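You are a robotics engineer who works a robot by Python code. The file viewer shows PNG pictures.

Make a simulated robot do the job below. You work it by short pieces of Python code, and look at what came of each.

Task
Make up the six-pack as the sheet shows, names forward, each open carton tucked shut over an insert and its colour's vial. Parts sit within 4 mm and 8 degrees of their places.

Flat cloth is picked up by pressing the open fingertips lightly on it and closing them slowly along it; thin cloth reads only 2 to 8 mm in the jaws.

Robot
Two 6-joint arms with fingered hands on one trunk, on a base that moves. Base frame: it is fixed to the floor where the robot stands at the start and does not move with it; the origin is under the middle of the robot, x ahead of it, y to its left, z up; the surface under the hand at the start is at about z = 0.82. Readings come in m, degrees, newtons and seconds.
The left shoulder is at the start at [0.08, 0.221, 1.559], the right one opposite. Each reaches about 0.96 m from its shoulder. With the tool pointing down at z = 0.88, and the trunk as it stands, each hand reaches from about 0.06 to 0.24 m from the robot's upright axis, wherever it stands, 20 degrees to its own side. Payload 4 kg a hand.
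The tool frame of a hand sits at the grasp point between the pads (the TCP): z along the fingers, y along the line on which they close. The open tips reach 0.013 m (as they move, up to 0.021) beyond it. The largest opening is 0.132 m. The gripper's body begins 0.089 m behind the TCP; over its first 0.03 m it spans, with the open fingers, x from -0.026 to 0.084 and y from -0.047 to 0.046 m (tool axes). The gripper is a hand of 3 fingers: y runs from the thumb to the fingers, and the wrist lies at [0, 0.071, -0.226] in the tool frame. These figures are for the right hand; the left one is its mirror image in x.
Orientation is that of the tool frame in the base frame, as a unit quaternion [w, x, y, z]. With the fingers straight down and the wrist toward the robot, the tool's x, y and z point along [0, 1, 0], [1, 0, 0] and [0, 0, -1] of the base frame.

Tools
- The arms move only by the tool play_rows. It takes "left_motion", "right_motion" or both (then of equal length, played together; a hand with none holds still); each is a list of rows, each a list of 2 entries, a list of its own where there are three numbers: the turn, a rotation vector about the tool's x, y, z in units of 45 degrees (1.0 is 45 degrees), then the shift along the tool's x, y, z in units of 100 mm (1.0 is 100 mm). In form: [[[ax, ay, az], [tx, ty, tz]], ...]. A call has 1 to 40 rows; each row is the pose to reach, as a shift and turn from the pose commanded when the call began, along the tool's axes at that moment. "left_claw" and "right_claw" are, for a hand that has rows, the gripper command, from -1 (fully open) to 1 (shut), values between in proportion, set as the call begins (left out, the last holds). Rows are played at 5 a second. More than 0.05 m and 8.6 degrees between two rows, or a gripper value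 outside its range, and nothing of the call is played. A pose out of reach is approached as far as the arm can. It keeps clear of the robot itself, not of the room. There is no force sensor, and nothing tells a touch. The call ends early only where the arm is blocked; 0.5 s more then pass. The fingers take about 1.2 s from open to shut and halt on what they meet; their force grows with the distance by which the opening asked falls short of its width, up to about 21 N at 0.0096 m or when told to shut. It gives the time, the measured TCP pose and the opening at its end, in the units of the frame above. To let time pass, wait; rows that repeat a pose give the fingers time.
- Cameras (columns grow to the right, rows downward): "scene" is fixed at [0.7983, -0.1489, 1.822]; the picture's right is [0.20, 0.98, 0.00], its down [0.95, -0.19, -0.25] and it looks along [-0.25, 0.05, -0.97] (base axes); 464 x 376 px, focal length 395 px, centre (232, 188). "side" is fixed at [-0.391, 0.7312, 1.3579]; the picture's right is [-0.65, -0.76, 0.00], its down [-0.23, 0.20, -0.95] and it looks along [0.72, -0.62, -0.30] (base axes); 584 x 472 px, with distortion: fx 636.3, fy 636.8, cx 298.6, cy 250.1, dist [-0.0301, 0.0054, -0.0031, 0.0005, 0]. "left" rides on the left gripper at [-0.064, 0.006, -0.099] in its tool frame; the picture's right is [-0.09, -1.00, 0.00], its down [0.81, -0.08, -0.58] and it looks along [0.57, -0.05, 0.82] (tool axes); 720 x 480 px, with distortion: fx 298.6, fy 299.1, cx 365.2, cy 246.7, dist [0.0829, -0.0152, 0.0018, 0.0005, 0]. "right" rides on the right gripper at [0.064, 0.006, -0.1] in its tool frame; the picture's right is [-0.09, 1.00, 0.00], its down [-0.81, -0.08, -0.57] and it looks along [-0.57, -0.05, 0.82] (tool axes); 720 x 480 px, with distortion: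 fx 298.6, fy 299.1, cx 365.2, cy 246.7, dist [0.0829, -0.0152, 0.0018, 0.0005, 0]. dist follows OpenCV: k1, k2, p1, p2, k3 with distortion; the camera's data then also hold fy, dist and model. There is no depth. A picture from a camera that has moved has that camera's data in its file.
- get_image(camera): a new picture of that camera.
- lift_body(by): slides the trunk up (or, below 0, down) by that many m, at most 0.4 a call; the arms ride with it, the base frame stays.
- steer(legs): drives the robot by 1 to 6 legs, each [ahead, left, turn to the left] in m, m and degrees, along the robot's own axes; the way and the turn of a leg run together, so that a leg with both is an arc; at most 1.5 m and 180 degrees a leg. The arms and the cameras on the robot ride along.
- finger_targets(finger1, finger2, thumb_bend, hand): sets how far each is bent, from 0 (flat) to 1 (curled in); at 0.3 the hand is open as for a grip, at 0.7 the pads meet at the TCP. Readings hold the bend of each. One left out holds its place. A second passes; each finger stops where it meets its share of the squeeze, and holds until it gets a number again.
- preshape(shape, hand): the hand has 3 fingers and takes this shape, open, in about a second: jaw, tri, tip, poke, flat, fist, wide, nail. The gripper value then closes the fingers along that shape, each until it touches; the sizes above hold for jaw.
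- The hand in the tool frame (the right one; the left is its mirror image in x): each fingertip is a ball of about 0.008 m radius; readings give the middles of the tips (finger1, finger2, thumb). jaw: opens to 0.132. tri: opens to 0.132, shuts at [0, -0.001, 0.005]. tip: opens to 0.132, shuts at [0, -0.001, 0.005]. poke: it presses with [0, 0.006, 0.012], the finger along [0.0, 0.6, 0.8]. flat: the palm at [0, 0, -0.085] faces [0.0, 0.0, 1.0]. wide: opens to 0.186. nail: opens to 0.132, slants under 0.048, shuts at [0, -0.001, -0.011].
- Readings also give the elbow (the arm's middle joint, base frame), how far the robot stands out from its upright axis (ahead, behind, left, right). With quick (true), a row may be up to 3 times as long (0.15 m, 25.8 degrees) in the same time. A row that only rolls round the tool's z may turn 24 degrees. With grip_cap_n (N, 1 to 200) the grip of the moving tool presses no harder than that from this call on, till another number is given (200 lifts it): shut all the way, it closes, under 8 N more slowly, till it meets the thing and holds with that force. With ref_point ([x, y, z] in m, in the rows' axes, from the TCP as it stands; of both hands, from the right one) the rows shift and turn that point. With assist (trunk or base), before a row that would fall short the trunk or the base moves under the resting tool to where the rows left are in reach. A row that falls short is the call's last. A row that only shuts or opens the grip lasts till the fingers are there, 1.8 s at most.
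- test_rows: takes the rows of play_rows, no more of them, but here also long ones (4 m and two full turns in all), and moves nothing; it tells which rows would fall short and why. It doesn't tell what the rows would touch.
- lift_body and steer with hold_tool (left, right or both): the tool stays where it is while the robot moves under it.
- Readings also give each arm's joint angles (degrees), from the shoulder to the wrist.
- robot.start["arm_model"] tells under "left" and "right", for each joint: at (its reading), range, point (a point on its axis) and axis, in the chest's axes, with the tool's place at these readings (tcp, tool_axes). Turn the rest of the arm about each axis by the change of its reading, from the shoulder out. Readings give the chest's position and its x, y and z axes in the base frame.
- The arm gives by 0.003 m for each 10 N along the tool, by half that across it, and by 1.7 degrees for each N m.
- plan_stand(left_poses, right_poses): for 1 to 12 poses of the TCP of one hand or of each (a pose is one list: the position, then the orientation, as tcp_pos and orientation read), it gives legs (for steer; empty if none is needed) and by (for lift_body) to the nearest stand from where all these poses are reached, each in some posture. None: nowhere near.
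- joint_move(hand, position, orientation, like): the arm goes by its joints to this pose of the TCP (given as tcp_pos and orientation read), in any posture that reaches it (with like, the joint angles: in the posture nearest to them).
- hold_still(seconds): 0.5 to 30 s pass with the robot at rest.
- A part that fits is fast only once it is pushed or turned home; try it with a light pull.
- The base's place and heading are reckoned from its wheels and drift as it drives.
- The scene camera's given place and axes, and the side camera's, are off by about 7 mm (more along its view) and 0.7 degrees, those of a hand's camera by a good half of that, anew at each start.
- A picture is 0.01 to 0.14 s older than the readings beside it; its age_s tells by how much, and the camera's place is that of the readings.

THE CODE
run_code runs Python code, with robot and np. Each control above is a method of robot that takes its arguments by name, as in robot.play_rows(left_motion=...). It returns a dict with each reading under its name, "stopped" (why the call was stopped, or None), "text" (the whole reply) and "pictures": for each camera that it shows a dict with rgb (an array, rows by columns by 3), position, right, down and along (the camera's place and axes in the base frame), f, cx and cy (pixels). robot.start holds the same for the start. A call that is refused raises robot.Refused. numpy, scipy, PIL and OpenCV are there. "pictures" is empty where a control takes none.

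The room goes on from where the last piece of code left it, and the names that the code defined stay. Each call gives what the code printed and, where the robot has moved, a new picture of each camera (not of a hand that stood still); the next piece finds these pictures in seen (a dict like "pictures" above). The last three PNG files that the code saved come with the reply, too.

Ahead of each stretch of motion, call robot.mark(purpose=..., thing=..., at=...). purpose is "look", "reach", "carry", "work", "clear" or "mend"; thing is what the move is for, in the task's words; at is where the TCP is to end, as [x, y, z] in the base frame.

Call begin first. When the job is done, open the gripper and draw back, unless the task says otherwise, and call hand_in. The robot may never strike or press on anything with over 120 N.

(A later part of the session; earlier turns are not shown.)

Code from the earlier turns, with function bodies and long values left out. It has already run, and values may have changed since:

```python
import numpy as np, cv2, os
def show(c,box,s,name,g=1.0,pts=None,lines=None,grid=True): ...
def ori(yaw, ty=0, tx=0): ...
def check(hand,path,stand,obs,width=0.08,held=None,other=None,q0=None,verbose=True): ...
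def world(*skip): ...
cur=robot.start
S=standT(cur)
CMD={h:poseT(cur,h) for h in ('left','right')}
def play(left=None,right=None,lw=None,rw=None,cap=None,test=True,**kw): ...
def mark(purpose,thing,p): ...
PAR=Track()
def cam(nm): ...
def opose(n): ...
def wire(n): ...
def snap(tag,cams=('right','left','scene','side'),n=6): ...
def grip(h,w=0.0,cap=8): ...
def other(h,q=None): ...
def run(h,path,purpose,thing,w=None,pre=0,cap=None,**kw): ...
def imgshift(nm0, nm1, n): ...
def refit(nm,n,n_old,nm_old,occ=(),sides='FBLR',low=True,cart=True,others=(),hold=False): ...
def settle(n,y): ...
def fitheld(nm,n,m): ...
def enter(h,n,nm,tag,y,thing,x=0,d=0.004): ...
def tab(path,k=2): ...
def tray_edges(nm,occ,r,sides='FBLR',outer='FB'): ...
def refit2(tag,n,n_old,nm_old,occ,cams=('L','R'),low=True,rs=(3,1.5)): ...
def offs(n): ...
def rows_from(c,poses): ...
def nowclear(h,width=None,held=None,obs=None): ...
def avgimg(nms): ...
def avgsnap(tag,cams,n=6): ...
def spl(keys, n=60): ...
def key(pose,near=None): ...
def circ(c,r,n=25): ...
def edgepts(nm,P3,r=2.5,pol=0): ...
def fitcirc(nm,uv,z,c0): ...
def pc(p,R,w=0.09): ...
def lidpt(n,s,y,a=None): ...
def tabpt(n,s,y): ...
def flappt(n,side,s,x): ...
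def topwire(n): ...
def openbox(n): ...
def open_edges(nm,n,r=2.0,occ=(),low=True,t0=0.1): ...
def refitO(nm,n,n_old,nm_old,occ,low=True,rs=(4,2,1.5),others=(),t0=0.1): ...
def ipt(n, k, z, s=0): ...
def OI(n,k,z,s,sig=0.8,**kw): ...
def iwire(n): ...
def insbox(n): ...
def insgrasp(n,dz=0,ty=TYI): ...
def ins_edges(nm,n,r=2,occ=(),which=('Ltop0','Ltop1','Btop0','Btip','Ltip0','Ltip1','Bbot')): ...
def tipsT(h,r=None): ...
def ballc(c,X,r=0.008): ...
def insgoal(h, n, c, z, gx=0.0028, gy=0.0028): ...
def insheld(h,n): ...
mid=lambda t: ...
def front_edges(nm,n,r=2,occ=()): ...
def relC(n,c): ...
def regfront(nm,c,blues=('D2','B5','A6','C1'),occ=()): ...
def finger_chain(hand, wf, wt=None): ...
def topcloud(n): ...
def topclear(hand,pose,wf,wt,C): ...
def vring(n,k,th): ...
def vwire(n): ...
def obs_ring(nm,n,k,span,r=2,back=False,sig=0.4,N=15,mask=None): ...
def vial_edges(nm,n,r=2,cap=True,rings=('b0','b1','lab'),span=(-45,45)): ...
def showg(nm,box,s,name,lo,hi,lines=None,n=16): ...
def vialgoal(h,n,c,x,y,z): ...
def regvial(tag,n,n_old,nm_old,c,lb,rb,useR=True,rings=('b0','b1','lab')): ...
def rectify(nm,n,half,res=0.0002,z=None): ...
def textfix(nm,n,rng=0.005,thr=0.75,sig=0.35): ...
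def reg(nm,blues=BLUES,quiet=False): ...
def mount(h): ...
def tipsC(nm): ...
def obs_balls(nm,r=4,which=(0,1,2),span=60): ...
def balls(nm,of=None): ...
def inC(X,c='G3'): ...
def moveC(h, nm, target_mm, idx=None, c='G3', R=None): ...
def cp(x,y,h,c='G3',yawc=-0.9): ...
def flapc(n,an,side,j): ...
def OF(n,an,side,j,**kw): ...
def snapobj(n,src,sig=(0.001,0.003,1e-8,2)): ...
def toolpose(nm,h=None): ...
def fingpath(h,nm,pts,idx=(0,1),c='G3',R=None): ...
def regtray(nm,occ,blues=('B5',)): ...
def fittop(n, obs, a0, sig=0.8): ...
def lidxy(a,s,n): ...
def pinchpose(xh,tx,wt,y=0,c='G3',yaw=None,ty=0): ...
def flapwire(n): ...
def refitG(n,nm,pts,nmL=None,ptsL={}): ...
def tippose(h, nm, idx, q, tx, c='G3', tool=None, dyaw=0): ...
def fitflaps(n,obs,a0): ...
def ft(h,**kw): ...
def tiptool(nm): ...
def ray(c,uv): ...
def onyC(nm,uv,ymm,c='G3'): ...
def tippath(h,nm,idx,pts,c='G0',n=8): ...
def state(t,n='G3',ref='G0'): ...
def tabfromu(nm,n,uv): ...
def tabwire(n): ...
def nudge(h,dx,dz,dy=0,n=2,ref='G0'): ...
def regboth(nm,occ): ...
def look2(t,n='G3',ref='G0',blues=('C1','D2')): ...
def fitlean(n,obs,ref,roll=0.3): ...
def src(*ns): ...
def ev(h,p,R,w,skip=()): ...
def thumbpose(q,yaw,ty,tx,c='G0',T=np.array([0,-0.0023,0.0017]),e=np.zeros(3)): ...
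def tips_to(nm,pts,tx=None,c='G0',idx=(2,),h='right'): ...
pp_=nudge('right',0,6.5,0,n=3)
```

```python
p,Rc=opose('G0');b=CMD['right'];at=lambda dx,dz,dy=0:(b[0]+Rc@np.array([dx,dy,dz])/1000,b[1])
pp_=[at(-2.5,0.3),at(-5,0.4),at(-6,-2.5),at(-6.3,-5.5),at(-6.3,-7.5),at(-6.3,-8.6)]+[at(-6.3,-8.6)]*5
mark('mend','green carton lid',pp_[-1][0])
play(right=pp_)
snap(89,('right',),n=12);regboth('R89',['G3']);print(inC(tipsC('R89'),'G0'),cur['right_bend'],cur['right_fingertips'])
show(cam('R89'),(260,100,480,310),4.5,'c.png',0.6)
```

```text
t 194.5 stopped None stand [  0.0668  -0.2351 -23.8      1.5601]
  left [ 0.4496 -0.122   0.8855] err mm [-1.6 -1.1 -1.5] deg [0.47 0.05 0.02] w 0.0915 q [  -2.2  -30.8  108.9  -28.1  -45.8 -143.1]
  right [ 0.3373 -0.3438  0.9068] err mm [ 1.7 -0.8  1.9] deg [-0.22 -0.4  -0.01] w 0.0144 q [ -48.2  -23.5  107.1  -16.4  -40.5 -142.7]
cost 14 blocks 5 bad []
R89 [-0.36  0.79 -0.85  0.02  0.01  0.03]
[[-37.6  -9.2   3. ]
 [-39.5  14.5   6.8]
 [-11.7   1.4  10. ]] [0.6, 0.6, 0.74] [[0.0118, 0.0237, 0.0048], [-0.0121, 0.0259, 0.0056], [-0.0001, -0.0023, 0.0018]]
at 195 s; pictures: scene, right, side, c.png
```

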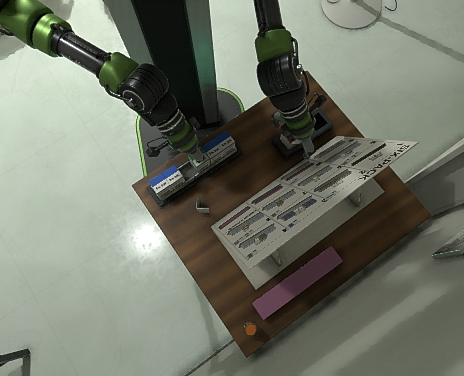

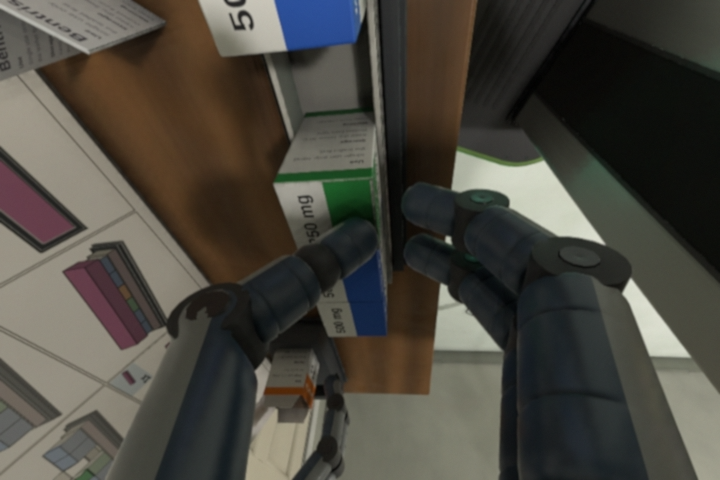

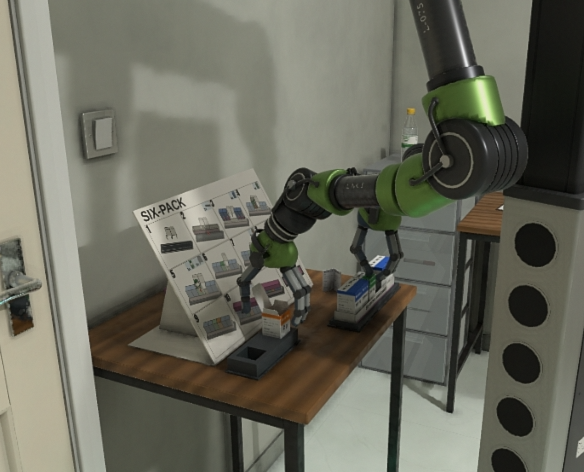

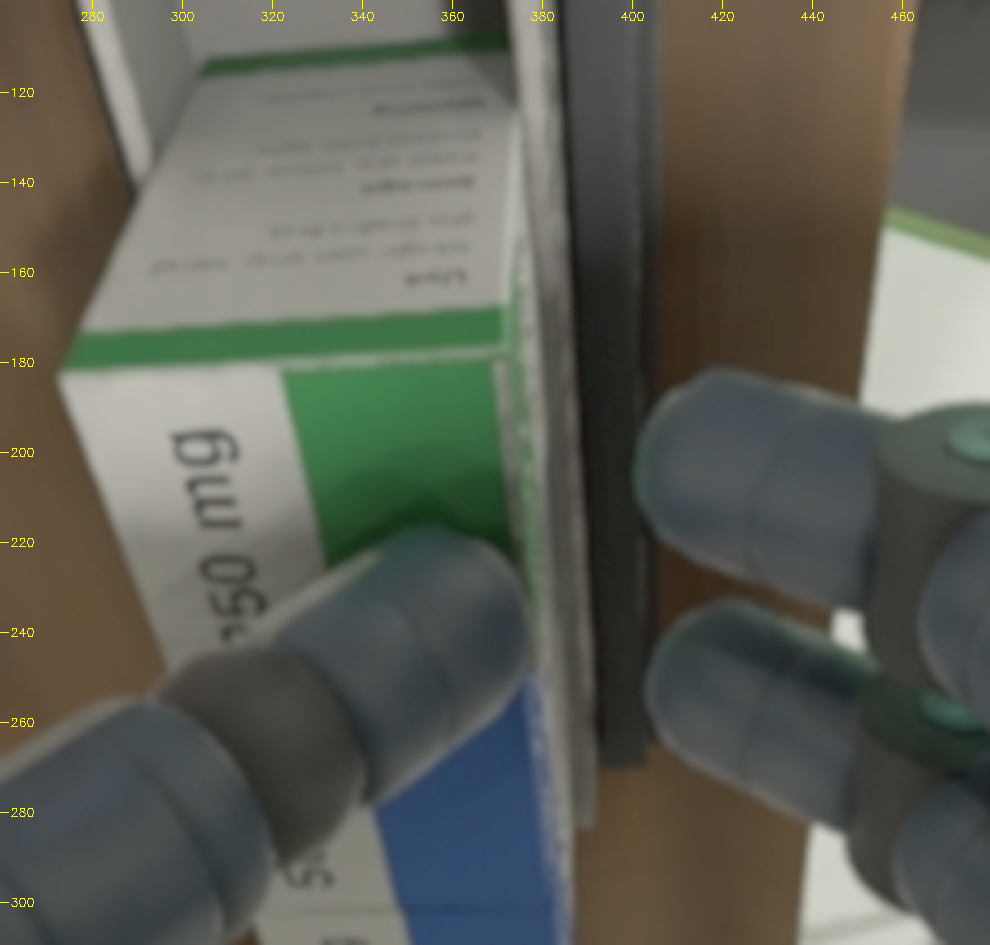

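```python
pp_=nudge('right',0,8.5,0,n=3)
mark('clear','green carton lid',pp_[-1][0])
play(right=pp_)
snap(90,('right',),n=12);regboth('R90',['G3']);print(inC(tipsC('R90'),'G0'),cur['right_bend'],cur['right_fingertips'])
show(cam('R90'),(260,100,480,310),4.5,'c.png',0.6)
```

```text
t 195.6 stopped None stand [  0.0668  -0.2351 -23.8      1.5589]
  left [ 0.45   -0.1221  0.8856] err mm [-1.2 -1.2 -1.4] deg [0.47 0.05 0.02] w 0.0915 q [  -2.2  -30.8  109.   -28.1  -45.9 -143.1]
  right [ 0.3375 -0.3429  0.9121] err mm [ 1.8  0.1 -1.3] deg [-0.21  0.01  0.03] w 0.0172 q [ -48.1  -23.6  108.   -15.9  -41.6 -143.2]
cost 16 blocks 5 bad [(('R90', ('B5', 'ty', 1)), array([ 0.2, -1.2,  5.1]))]
R90 [-0.12  0.78 -0.29  0.02 -0.02  0.05]
[[-37.7 -10.5   7.6]
 [-39.6  13.2  11.4]
 [ -8.1   0.5  12.5]] [0.6, 0.6, 0.71] [[0.0118, 0.0237, 0.0048], [-0.0121, 0.0259, 0.0056], [0.0001, -0.0059, 0.0035]]
at 196 s; pictures: scene, right, side, c.png
```

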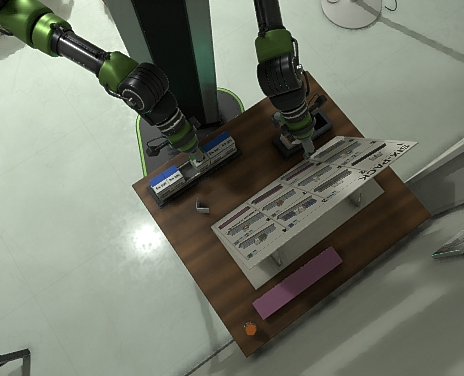

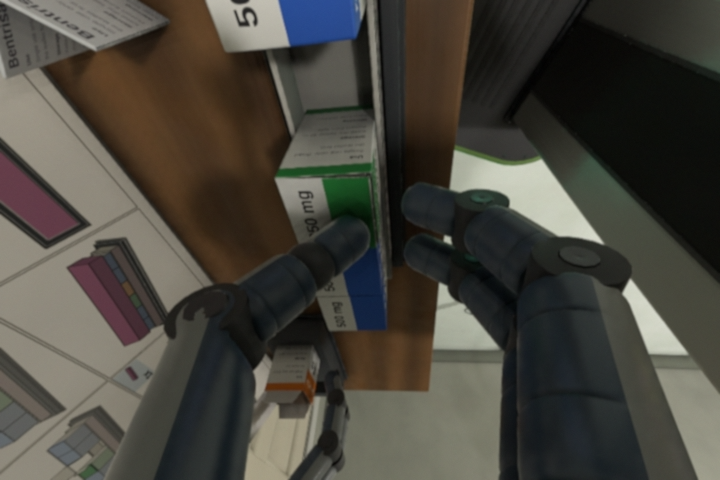

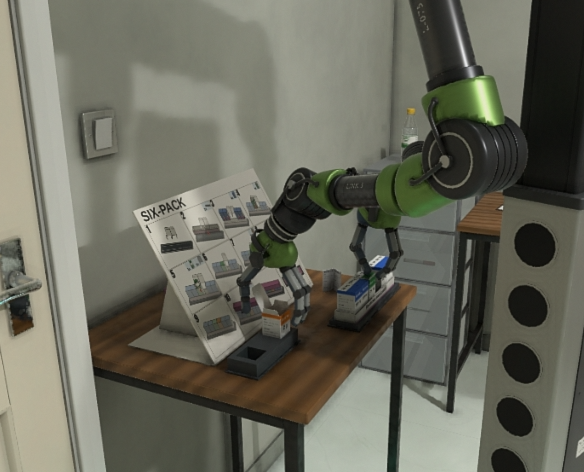

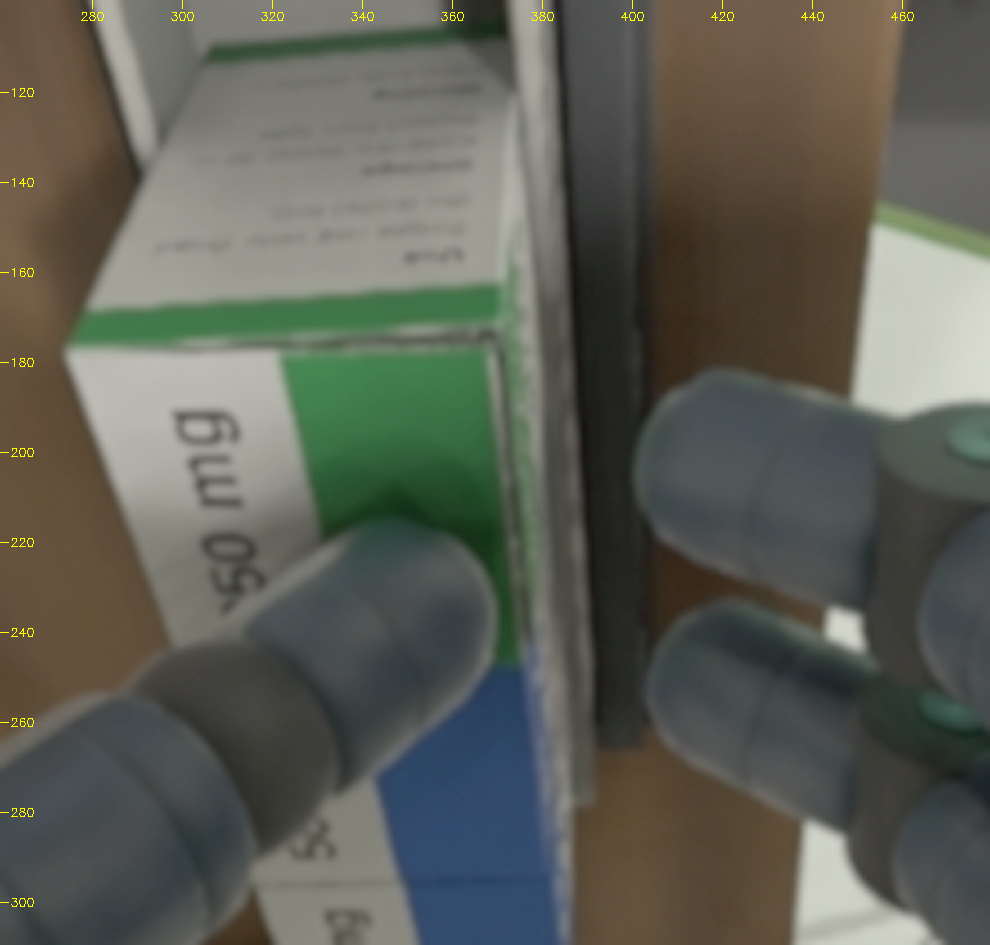

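```python
pp_=nudge('right',0,5,0,n=2)
mark('clear','green carton lid',pp_[-1][0])
play(right=pp_)
snap(91,('right',),n=12);regboth('R91',['G3']);print(inC(tipsC('R91'),'G0'),cur['right_bend'],cur['right_fingertips'])
show(cam('R91'),(260,100,480,310),4.5,'c.png',0.6)
```

```text
t 196.3 stopped None stand [  0.0668  -0.2351 -23.8      1.559 ]
  left [ 0.4499 -0.1221  0.8855] err mm [-1.3 -1.1 -1.5] deg [0.47 0.05 0.02] w 0.0915 q [  -2.2  -30.8  109.   -28.1  -45.9 -143.1]
  right [ 0.3372 -0.3449  0.9166] err mm [ 1.5 -1.8 -1.8] deg [-0.14 -0.08 -0.04] w 0.0173 q [ -48.1  -23.8  109.   -15.7  -42.2 -143.5]
cost 12 blocks 5 bad []
R91 [-0.    0.02 -0.12  0.   -0.03  0.03]
[[-38.3  -9.6  12.7]
 [-40.2  14.1  16.5]
 [ -8.6   1.4  17.6]] [0.6, 0.6, 0.71] [[0.0118, 0.0237, 0.0048], [-0.0121, 0.0259, 0.0056], [0.0001, -0.0059, 0.0035]]
at 196 s; pictures: scene, right, side, c.png
```

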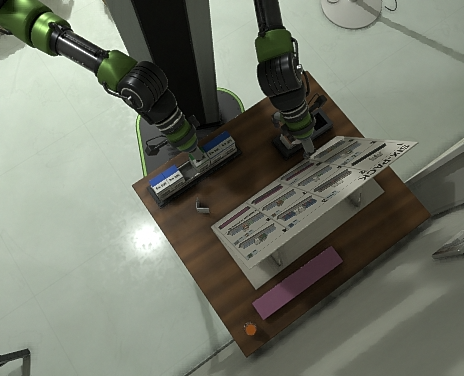

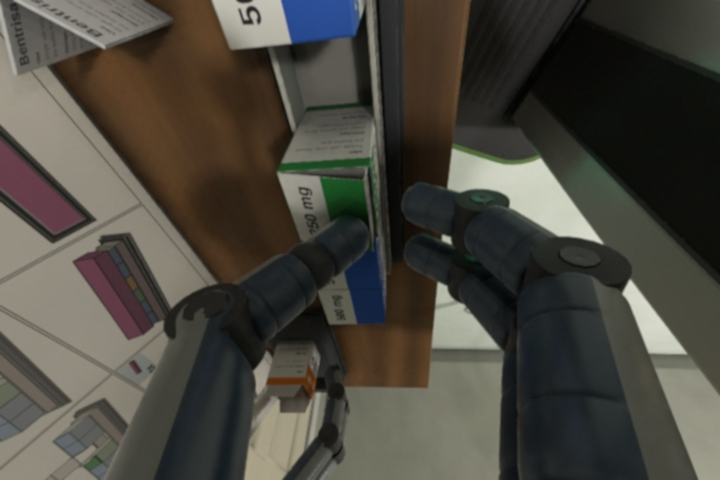

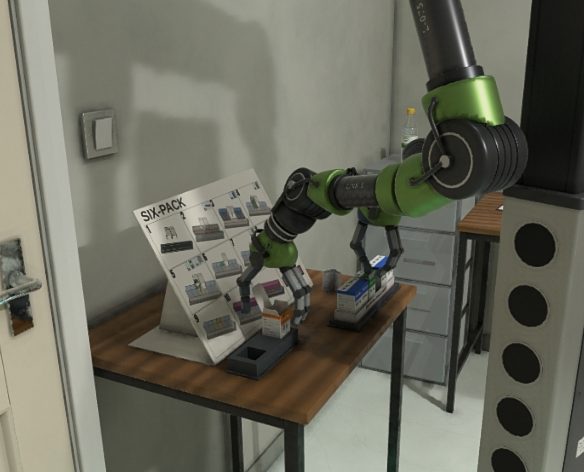

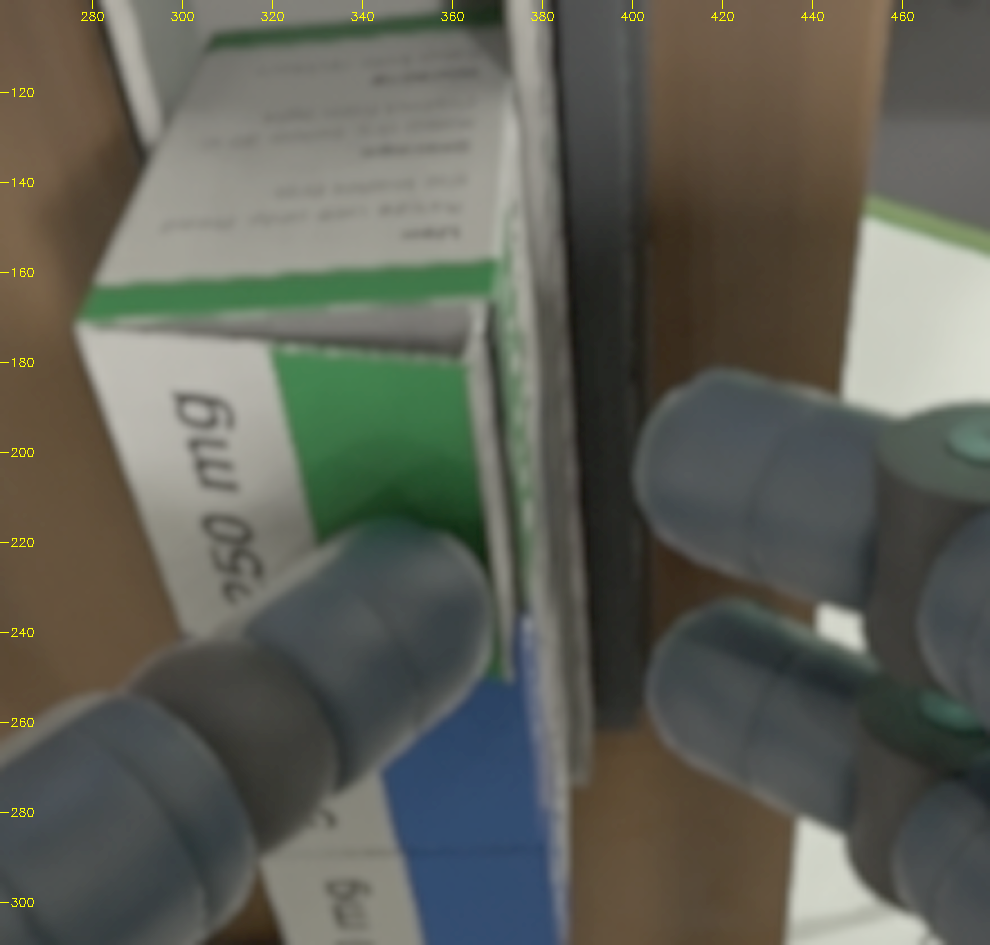

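```python
TJ=lambda w:np.array([[0.012,w/2+0.008,0.0052],[-0.012,w/2+0.008,0.0052],[0,-w/2-0.0085,0.004]])
def tcpat(nm,q,ty,tx,c='G0',h='right',yaw=179.1):
    p,Rc=opose(c);e=toolpose(nm)[0]-CMDAT[nm];return (p+Rc@(np.array(q)/1000+[0,0,0.0668])-e,ori(yaw,ty,tx))
CMDAT={'R91':CMD['right'][0].copy()}
print(inC(toolpose('R91')[0],'G0'),toolpose('R91')[0]-CMD['right'][0])
ks=[key(CMD['right'],180)]+[key(tcpat('R91',q,ty,tx),180) for q,ty,tx in (((-10,0,22),-6,2),((-3,0,19),-1,0),((5,0,18.2),0,0),((14.5,0,18.2),0,0))]
path=spl(ks);check('right',path,S,world('G3_lid'),0.032,other=other('right'))
run('right',path,'mend','green carton tab',w=0.032,v=0.16,v0=0.08,v1=0.08,cap=3)
snap(92,('right',),n=8);regboth('R92',['G3']);CMDAT['R92']=CMD['right'][0].copy();print(inC(tipsC('R92'),'G0'),cur['right_bend'],cur['right_fingertips'])
show(cam('R92'),(300,110,520,320),4.5,'c.png',0.6)
```

```text
[-14.8   0.9  21.2] [ 0.0011 -0.0013 -0.0012]
right len 1.5 qmin [ -52.  -25.  105.  -23.  -54. -144.] qmax [ -48.  -17.  110.  -16.  -42. -143.] near {'D2': (0.008, 59, 19), 'G3_body': (0.005, 59, 19)}
t 198.7 stopped None stand [  0.0668  -0.2351 -23.8      1.559 ]
  left [ 0.4503 -0.1219  0.8853] err mm [-0.9 -1.  -1.7] deg [0.47 0.05 0.02] w 0.0915 q [  -2.2  -30.8  109.   -28.1  -45.9 -143.1]
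  right [ 0.3681 -0.345   0.9135] err mm [ 3.2 -0.9 -1.9] deg [ 0.03  0.16 -0.16] w 0.031 q [ -51.   -15.3  103.7  -21.7  -53.9 -144.8]
cost 11 blocks 7 bad []
R92 [-0.8   0.24  0.02  0.07  0.02  0.04]
[[ -8.6 -12.   12.8]
 [ -8.4  12.   12.7]
 [ 40.2  -0.7  13.4]] [0.61, 0.6, 0.61] [[0.0118, 0.0237, 0.0048], [-0.0118, 0.0239, 0.0042], [0.0005, -0.0249, 0.0036]]
at 199 s; pictures: scene, right, side, c.png
```

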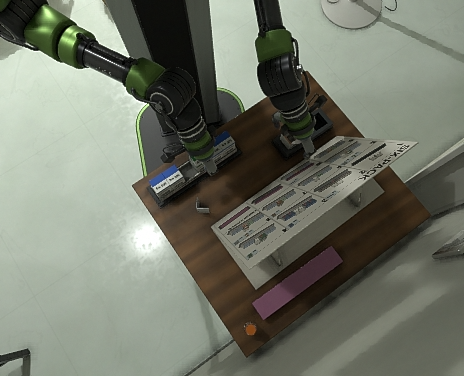

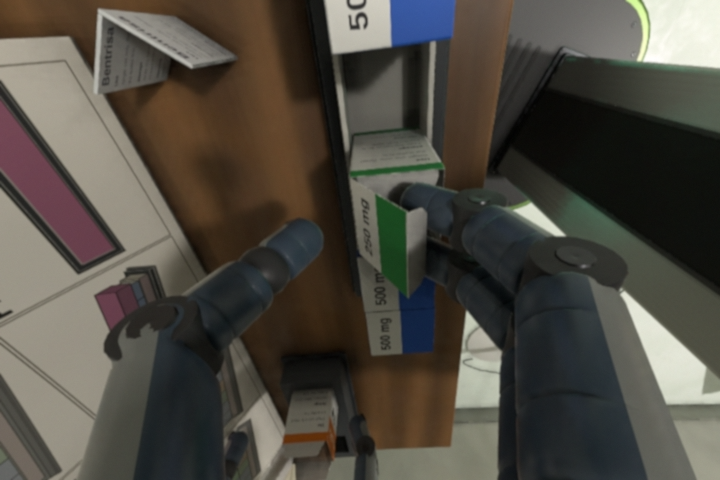

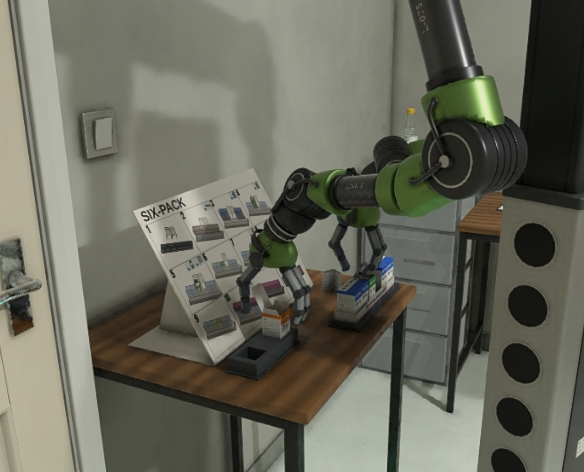

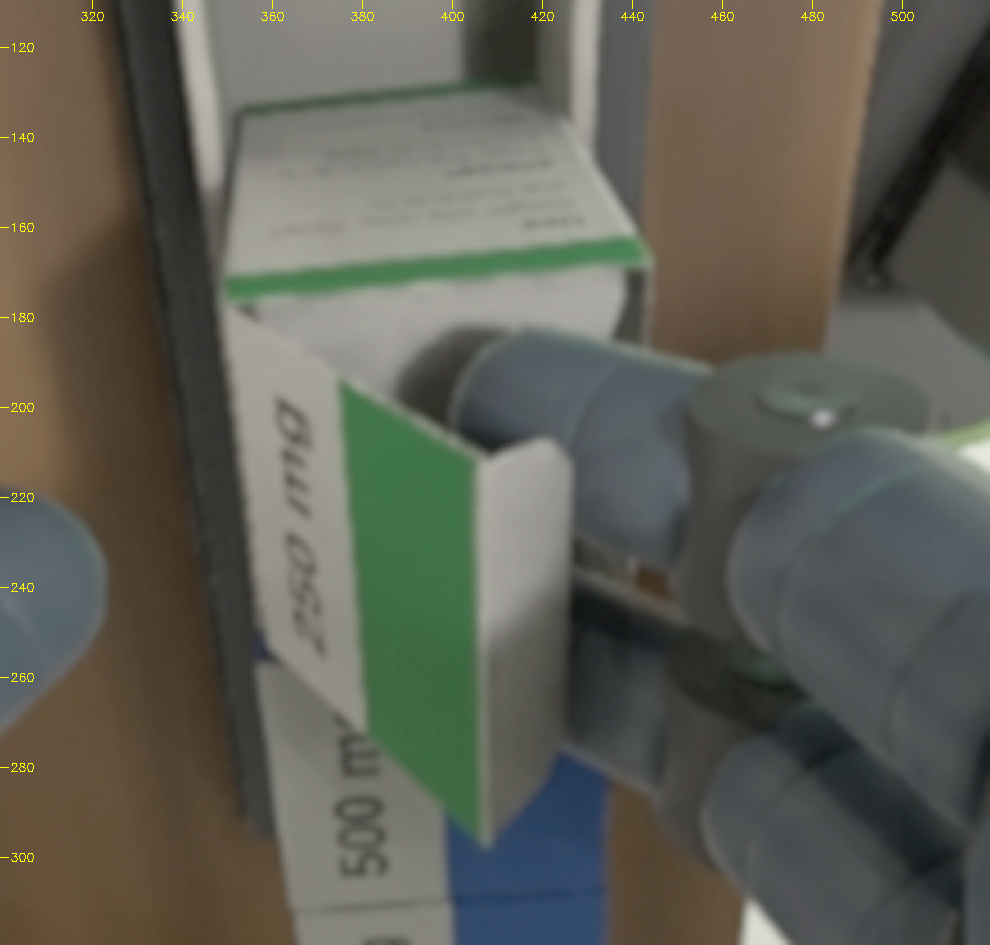

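```python
fitlean('G3',[('R92',(1,-1,1),(349.3,176)),('R92',(-1,-1,1),(444.3,167.5)),('R92',(1,-1,0),(353.5,133))],'G0')
fittop('G3',[('R92','c',-1,(405.5,212)),('R92','c',1,(407.5,298.5)),('R92','k',-1,(421.5,206.5)),('R92','t',-1,(426.5,212.5))],[58,104]);state(92)
mark('mend','green carton tab',CMD['right'][0])
grip('right',0.005,3)
snap(93,('right',),n=8);regboth('R93',['G3']);CMDAT['R93']=CMD['right'][0].copy();print(inC(tipsC('R93'),'G0'),cur['right_bend'],cur['right_fingertips'])
show(cam('R93'),(300,110,520,320),4.5,'c.png',0.6)
```

```text
cost 1 blocks 3 bad []
rim centre [-0.4 -0.8 -0.2] foot [ -0.5  -0.5 -67. ] ypr [-1.1  0.2  0. ]
cost 9 blocks 4 bad []
lid, tab [ 60.2 100.1] [0.3 1.7]
tips [[-8.0, -11.3, 13.0], [-8.1, 12.7, 12.9], [40.6, 0.5, 13.6]] [[-8.6, -12.0, 12.8], [-8.4, 12.0, 12.7], [40.2, -0.7, 13.4]]
crease [ 0.3 -0.  32.4] [-0.1 -0.9 32.2] tip [-8.1 -0.  25.4] [-8.5 -0.7 25.2]
thumb s,n 1.0 25.5
ball-crease D 21.2 tab dir from tangent -89.7
t 200.4 stopped None stand [  0.0668  -0.2351 -23.8      1.559 ]
  left [ 0.4502 -0.122   0.8854] err mm [-1.  -1.1 -1.6] deg [0.47 0.05 0.02] w 0.0915 q [  -2.2  -30.8  109.   -28.1  -45.8 -143.1]
  right [ 0.368  -0.3451  0.9135] err mm [ 3.  -0.9 -1.9] deg [ 0.1   0.06 -0.16] w 0.0059 q [ -51.   -15.3  103.7  -21.7  -53.9 -144.7]
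cost 12 blocks 6 bad []
R93 [-0.86  0.2   0.21  0.06  0.03  0.03]
[[  4.1 -12.2  12.6]
 [  4.4  11.8  12.5]
 [ 26.   -0.5  13.5]] [0.68, 0.68, 0.68] [[0.0121, 0.011, 0.0047], [-0.0117, 0.011, 0.0054], [0.0014, -0.0107, 0.0042]]
at 200 s; pictures: scene, right, side, c.png
```

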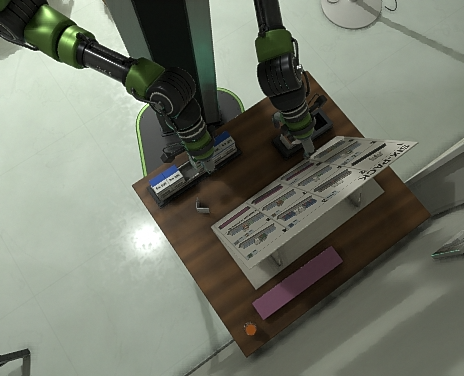

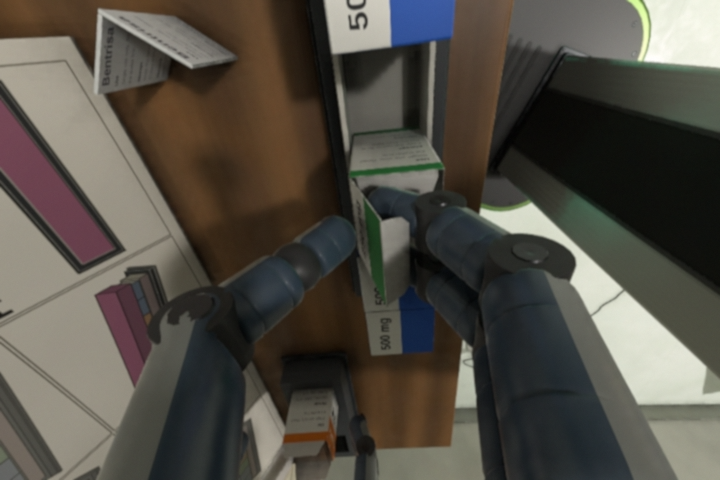

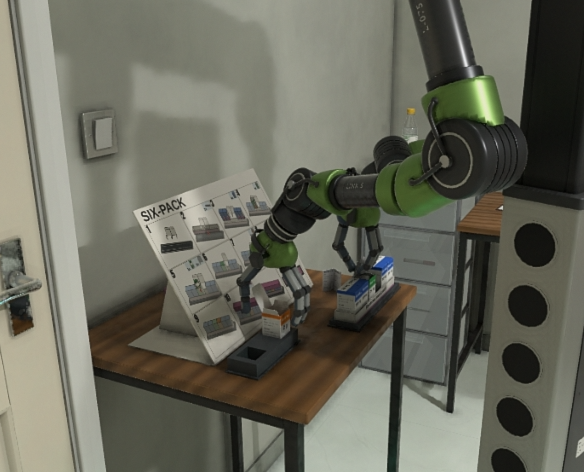

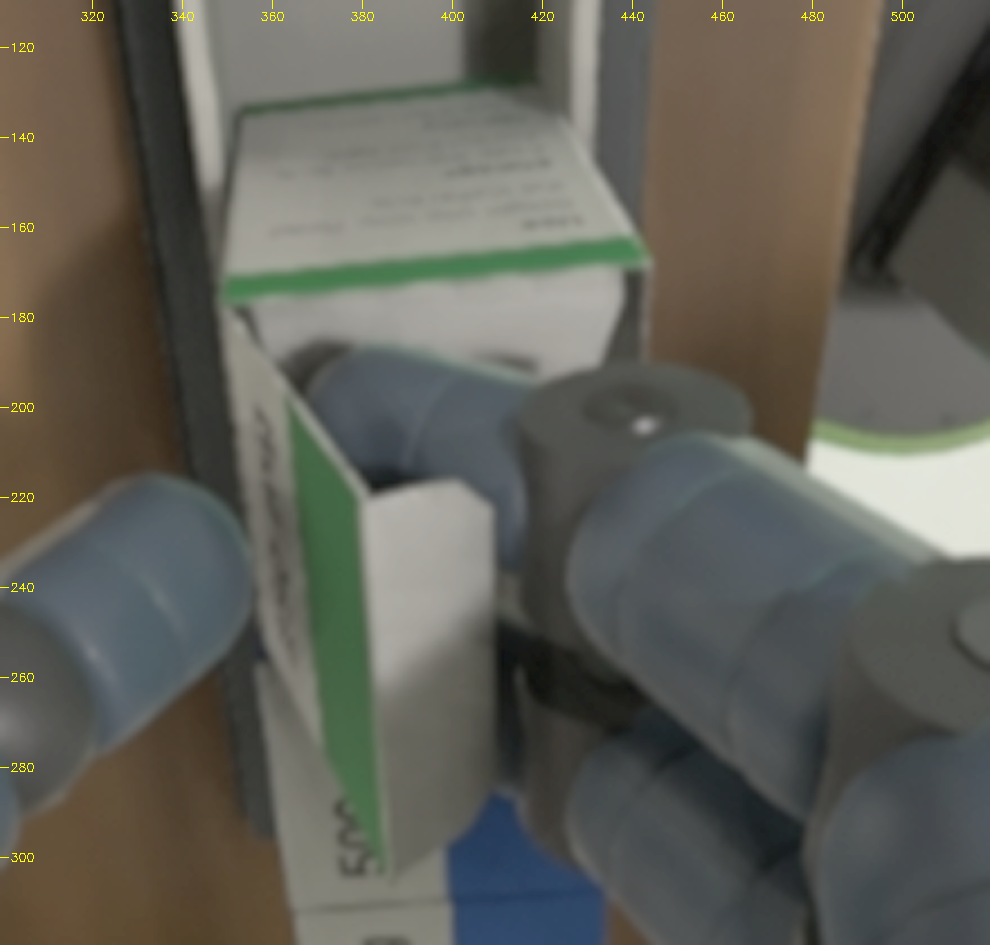

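```python
fittop('G3',[('R93','c',-1,(379.5,219.5)),('R93','c',1,(385.5,305.5)),('R93','k',-1,(402,215.8)),('R93','t',-1,(409,223))],[72,100])
a=np.radians(PAR['a_G3'][0]-2);pp_=nudge('right',-25*np.cos(a),25*np.sin(a),0,n=6)
mark('mend','green carton tab',pp_[-1][0])
play(right=pp_)
snap(94,('right',),n=8);regboth('R94',['G3']);CMDAT['R94']=CMD['right'][0].copy();print(inC(tipsC('R94'),'G0'),cur['right_bend'],cur['right_fingertips'])
show(cam('R94'),(290,90,510,300),4.5,'c.png',0.6)
```

```text
cost 4 blocks 4 bad []
lid, tab [73.8 94.7] [0.2 2. ]
t 202.2 stopped None stand [  0.0668  -0.2351 -23.8      1.559 ]
  left [ 0.4501 -0.122   0.8854] err mm [-1.1 -1.1 -1.6] deg [0.47 0.05 0.02] w 0.0915 q [  -2.2  -30.8  109.   -28.1  -45.9 -143.1]
  right [ 0.357  -0.3453  0.9368] err mm [-0.1 -1.2 -2.4] deg [ 0.1   0.06 -0.16] w 0.0061 q [ -51.9  -16.8  108.8  -21.4  -57.6 -145.3]
cost 6 blocks 6 bad []
R94 [-1.08 -0.79  0.31  0.02  0.03  0.05]
[[ -3.4 -12.   36.3]
 [ -4.1  12.   36.2]
 [ 19.1  -0.3  37.2]] [0.69, 0.68, 0.68] [[0.012, 0.01, 0.0053], [-0.0117, 0.011, 0.0054], [-0.0008, -0.0123, 0.0043]]
at 202 s; pictures: scene, right, side, c.png
```

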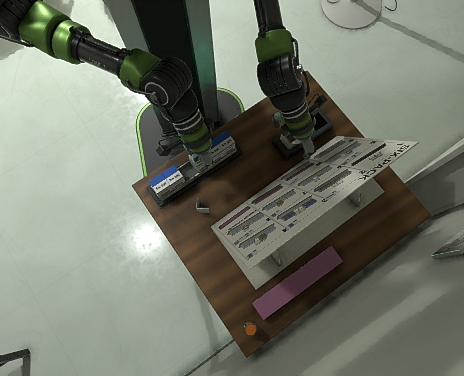

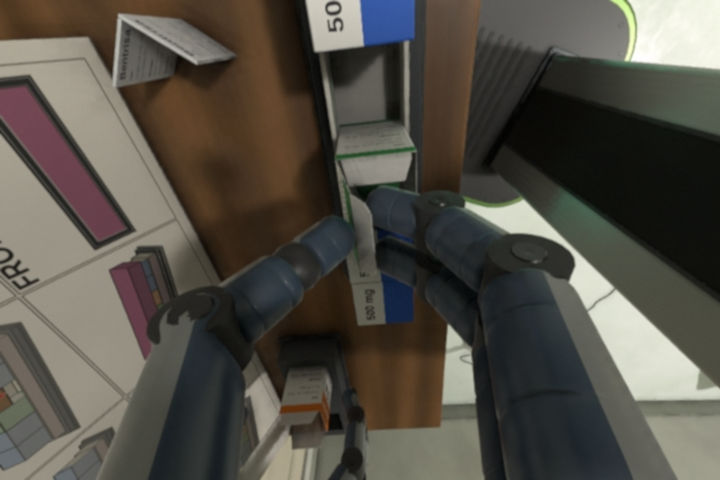

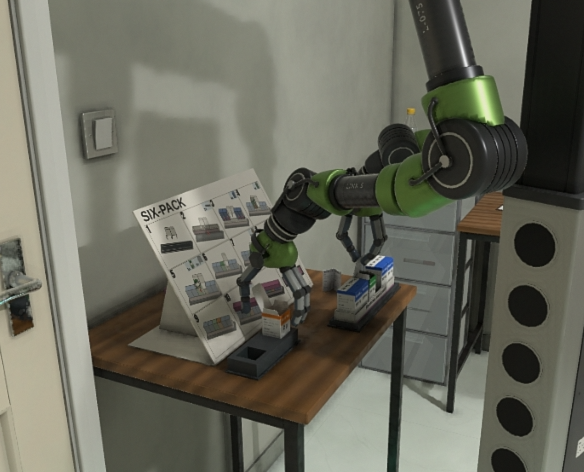

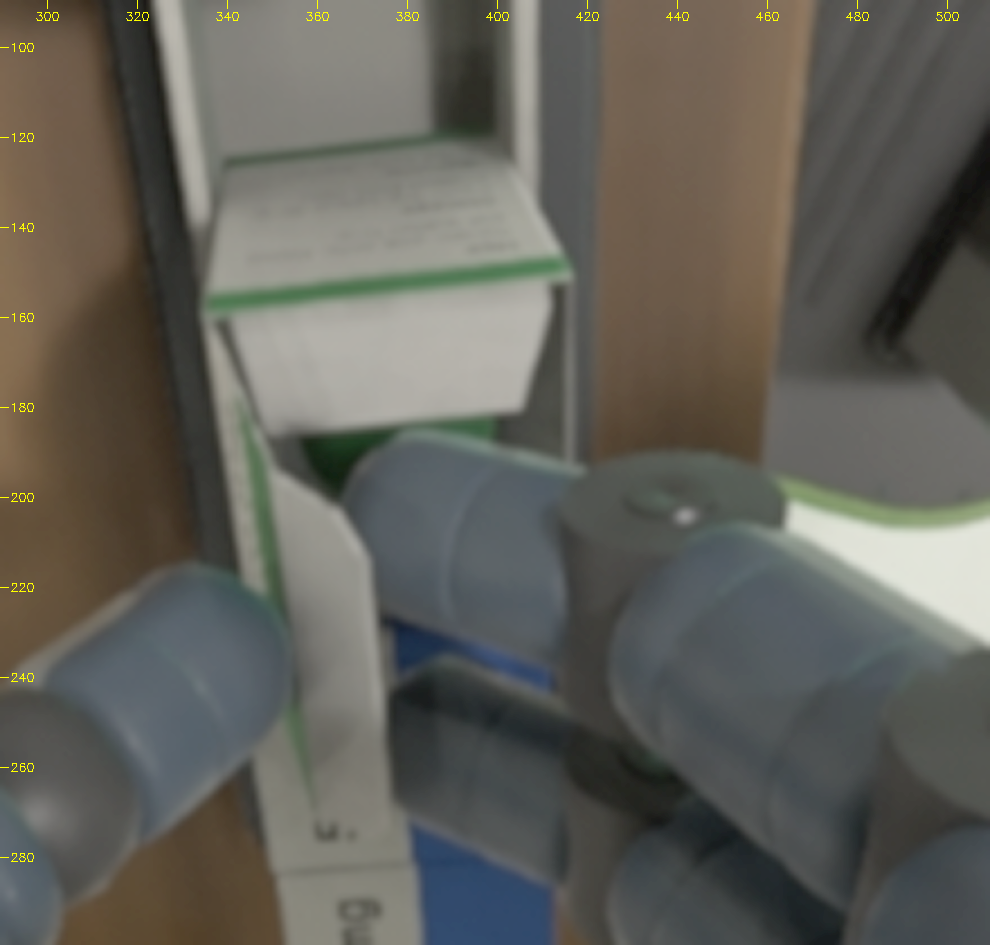

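```python
fitlean('G3',[('R94',(1,-1,1),(335,159)),('R94',(-1,-1,1),(416.8,150.8)),('R94',(1,-1,0),(339.3,125))],'G0')
fittop('G3',[('R94','c',-1,(350,193)),('R94','c',1,(361,276)),('R94','k',-1,(365,202.5)),('R94','t',-1,(372,214))],[76,45])
fitflaps('G3',[('R94',-1,1,(350,186)),('R94',-1,-1,(405.5,181))],[30,30]);state(94)
show(cam('R94'),(290,90,510,300),4.5,'c.png',0.6,lines=wire('G3')[1:2]+topwire('G3')[:1]+tabwire('G3')+flapwire('G3')+balls('R94'))
```

```text
cost 1 blocks 3 bad []
rim centre [-1.6 -0.5  0.1] foot [  0.5  -0.4 -66.7] ypr [-1.   0.1 -1.8]
cost 12 blocks 4 bad [(('R94', 'top', 'c', 1), array([-0.5, -7.9])), (('R94', 'top', 'k', -1), array([-0.4, -3.8])), (('R94', 'top', 't', -1), array([-0.5, -3.5]))]
lid, tab [79.  28.3] [0.4 2.6]
cost 4 blocks 2 bad [(('R94', 'a_G3', -1, 1), array([-2.8,  0.7]))]
flaps L,R [30.  29.7] [30.   7.2]
tips [[-0.6, -11.5, 36.3], [-1.5, 12.5, 36.2], [21.8, 0.4, 36.5]] [[-3.4, -12.0, 36.3], [-4.1, 12.0, 36.2], [19.1, -0.3, 37.2]]
crease [11.8  0.  36.7] [ 9.1 -0.6 37.1] tip [ 4.8 -0.  45.2] [ 1.8 -0.6 45.4]
thumb s,n 35.3 9.8
ball-crease D 12.8 tab dir from tangent -42.6
at 202 s; pictures: c.png
```

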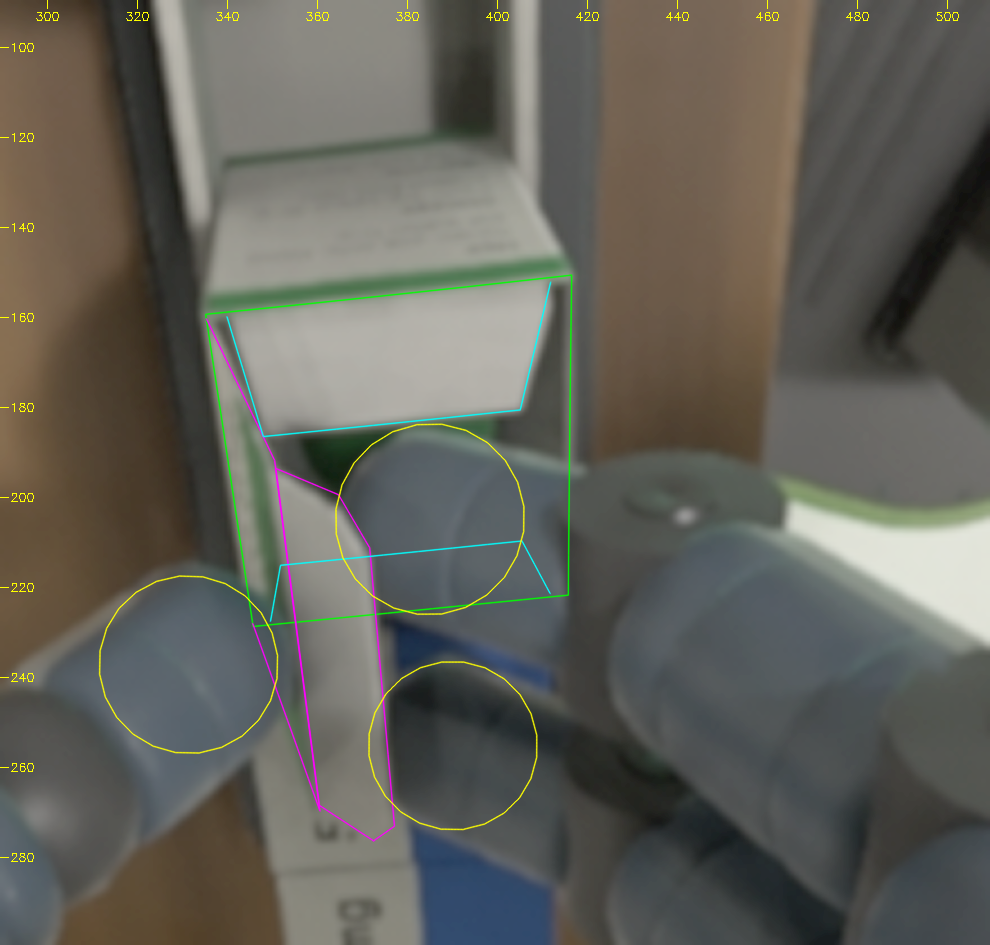

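```python
WP=0.0108
def fingat(nm,q,tx,w=WP,ty=0,c='G0',h='right',yaw=179.1):
    # CMD pose that puts the middle of the two finger balls at q
    p,Rc=opose(c);pt,Rt=toolpose(nm);R=ori(yaw,ty,tx)
    return (p+Rc@(np.array(q)/1000+[0,0,0.0668])-R@TJ(w)[:2].mean(0)-(pt-CMDAT[nm]),R)
ks=[key(CMD['right'],180)]+[key(fingat('R94',q,0),180) for q in ((-8.5,0,44),(-11.5,0,52),(-16,0,51),(-17.5,0,44))]
path=spl(ks)
run('right',path,'mend','green carton tab',w=WP,v=0.16,v0=0.08,v1=0.08,cap=3)
snap(95,('right',),n=8);regboth('R95',['G3']);CMDAT['R95']=CMD['right'][0].copy();print(inC(tipsC('R95'),'G0'),cur['right_bend'],cur['right_fingertips'])
show(cam('R95'),(270,80,490,290),4.5,'c.png',0.6)
```

```text
t 203.5 stopped None stand [  0.0668  -0.2351 -23.8      1.559 ]
  left [ 0.45   -0.1221  0.8854] err mm [-1.2 -1.2 -1.6] deg [0.47 0.05 0.02] w 0.0915 q [  -2.2  -30.8  109.   -28.1  -45.9 -143.1]
  right [ 0.3486 -0.3452  0.9471] err mm [ 2.4 -1.3  0.1] deg [ 0.1   0.06 -0.16] w 0.0108 q [ -53.1  -18.4  111.6  -21.9  -59.1 -144.5]
cost 5 blocks 6 bad []
R95 [-0.68  0.01 -0.03  0.04  0.02  0.04]
[[-17.6 -11.7  45.4]
 [-17.9  12.3  45.3]
 [ 11.   -0.1  46.3]] [0.67, 0.67, 0.67] [[0.0124, 0.013, 0.0045], [-0.0122, 0.0136, 0.0053], [-0.0005, -0.0154, 0.004]]
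at 203 s; pictures: scene, right, side, c.png
```

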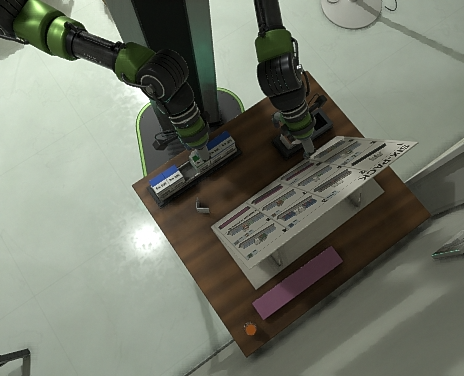

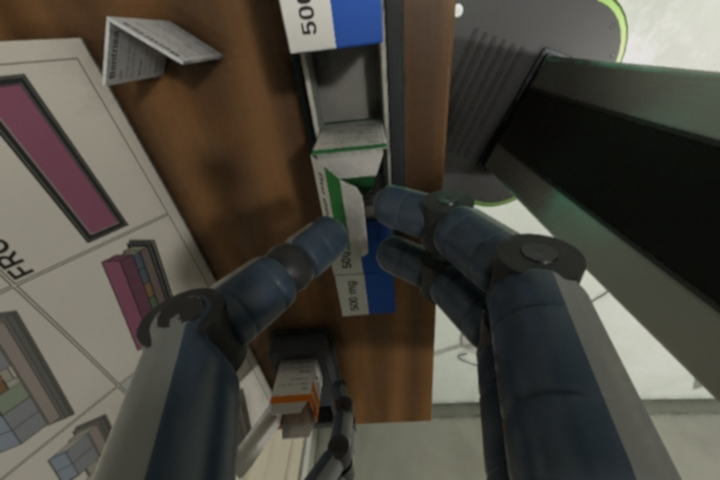

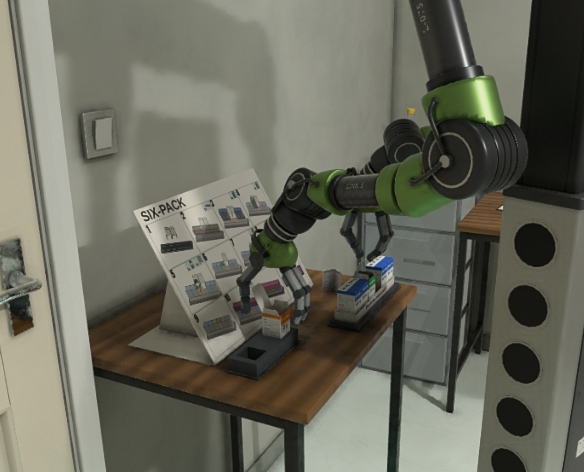

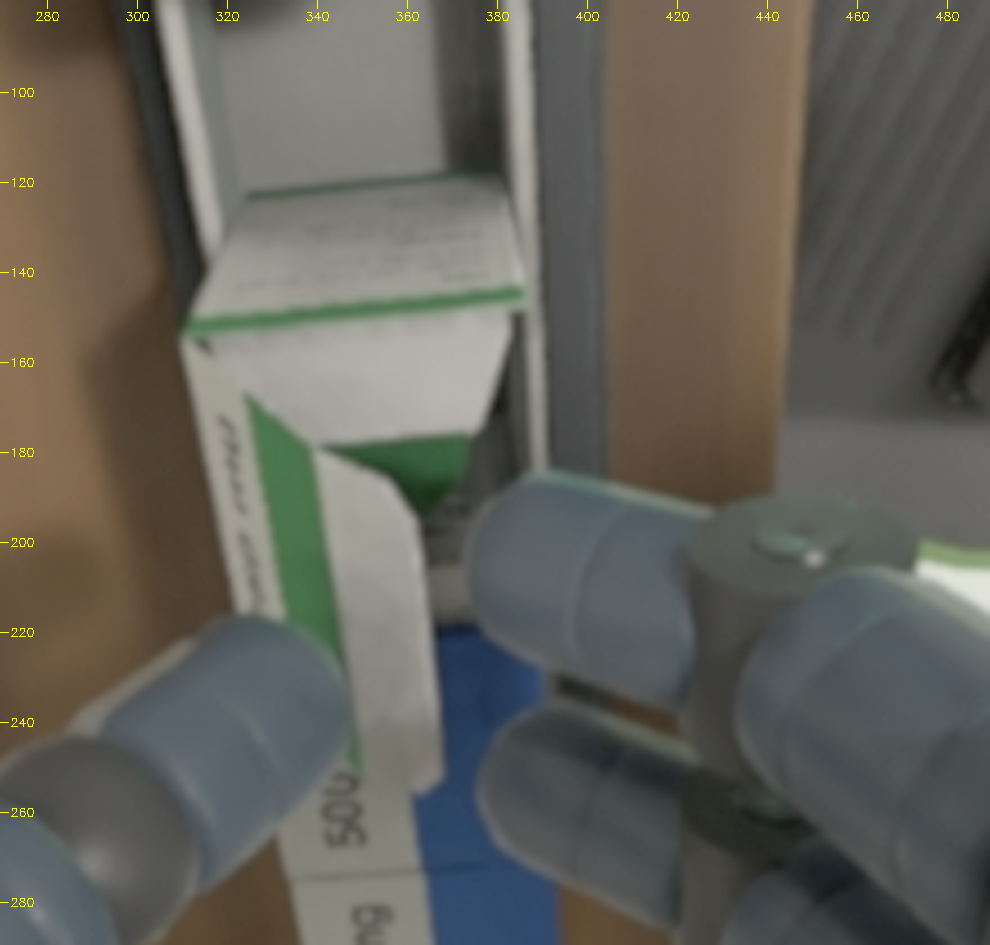

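```python
fitlean('G3',[('R95',(1,-1,1),(309.8,154.3)),('R95',(-1,-1,1),(386.7,146.8)),('R95',(1,-1,0),(324.3,122.6))],'G0')
fittop('G3',[('R95','c',-1,(338.5,178.8)),('R95','c',1,(350,253.5)),('R95','k',-1,(356,185.5)),('R95','t',-1,(362,195.5)),('R95','t',1,(367.8,252.5))],[62,35])
fitflaps('G3',[('R95',-1,-1,(375,176))],[30,30]);state(95)
show(cam('R95'),(270,80,490,290),4.5,'c.png',0.6,lines=wire('G3')[1:2]+topwire('G3')[:1]+tabwire('G3')+flapwire('G3')+balls('R95'))
```

```text
cost 0 blocks 3 bad []
rim centre [ 0.4 -0.7  0. ] foot [  0.2  -0.6 -66.8] ypr [-0.5  0.1  0.1]
cost 9 blocks 5 bad [(('R95', 'top', 'k', -1), array([-2.8, -2.3]))]
lid, tab [63.7 26.2] [0.4 2.6]
cost 2 blocks 1 bad []
flaps L,R [30.  34.9] [30.  27.3]
tips [[-18.1, -10.9, 45.4], [-18.4, 13.1, 45.2], [10.5, 0.7, 46.3]] [[-17.6, -11.7, 45.4], [-17.9, 12.3, 45.3], [11.0, -0.1, 46.3]]
crease [ 2.4  0.  33.5] [ 2.9 -0.8 33.5] tip [-6.3 -0.  40.2] [-5.8 -0.8 40.3]
thumb s,n 45.3 12.9
ball-crease D 23.8 tab dir from tangent 9.3
at 203 s; pictures: c.png
```

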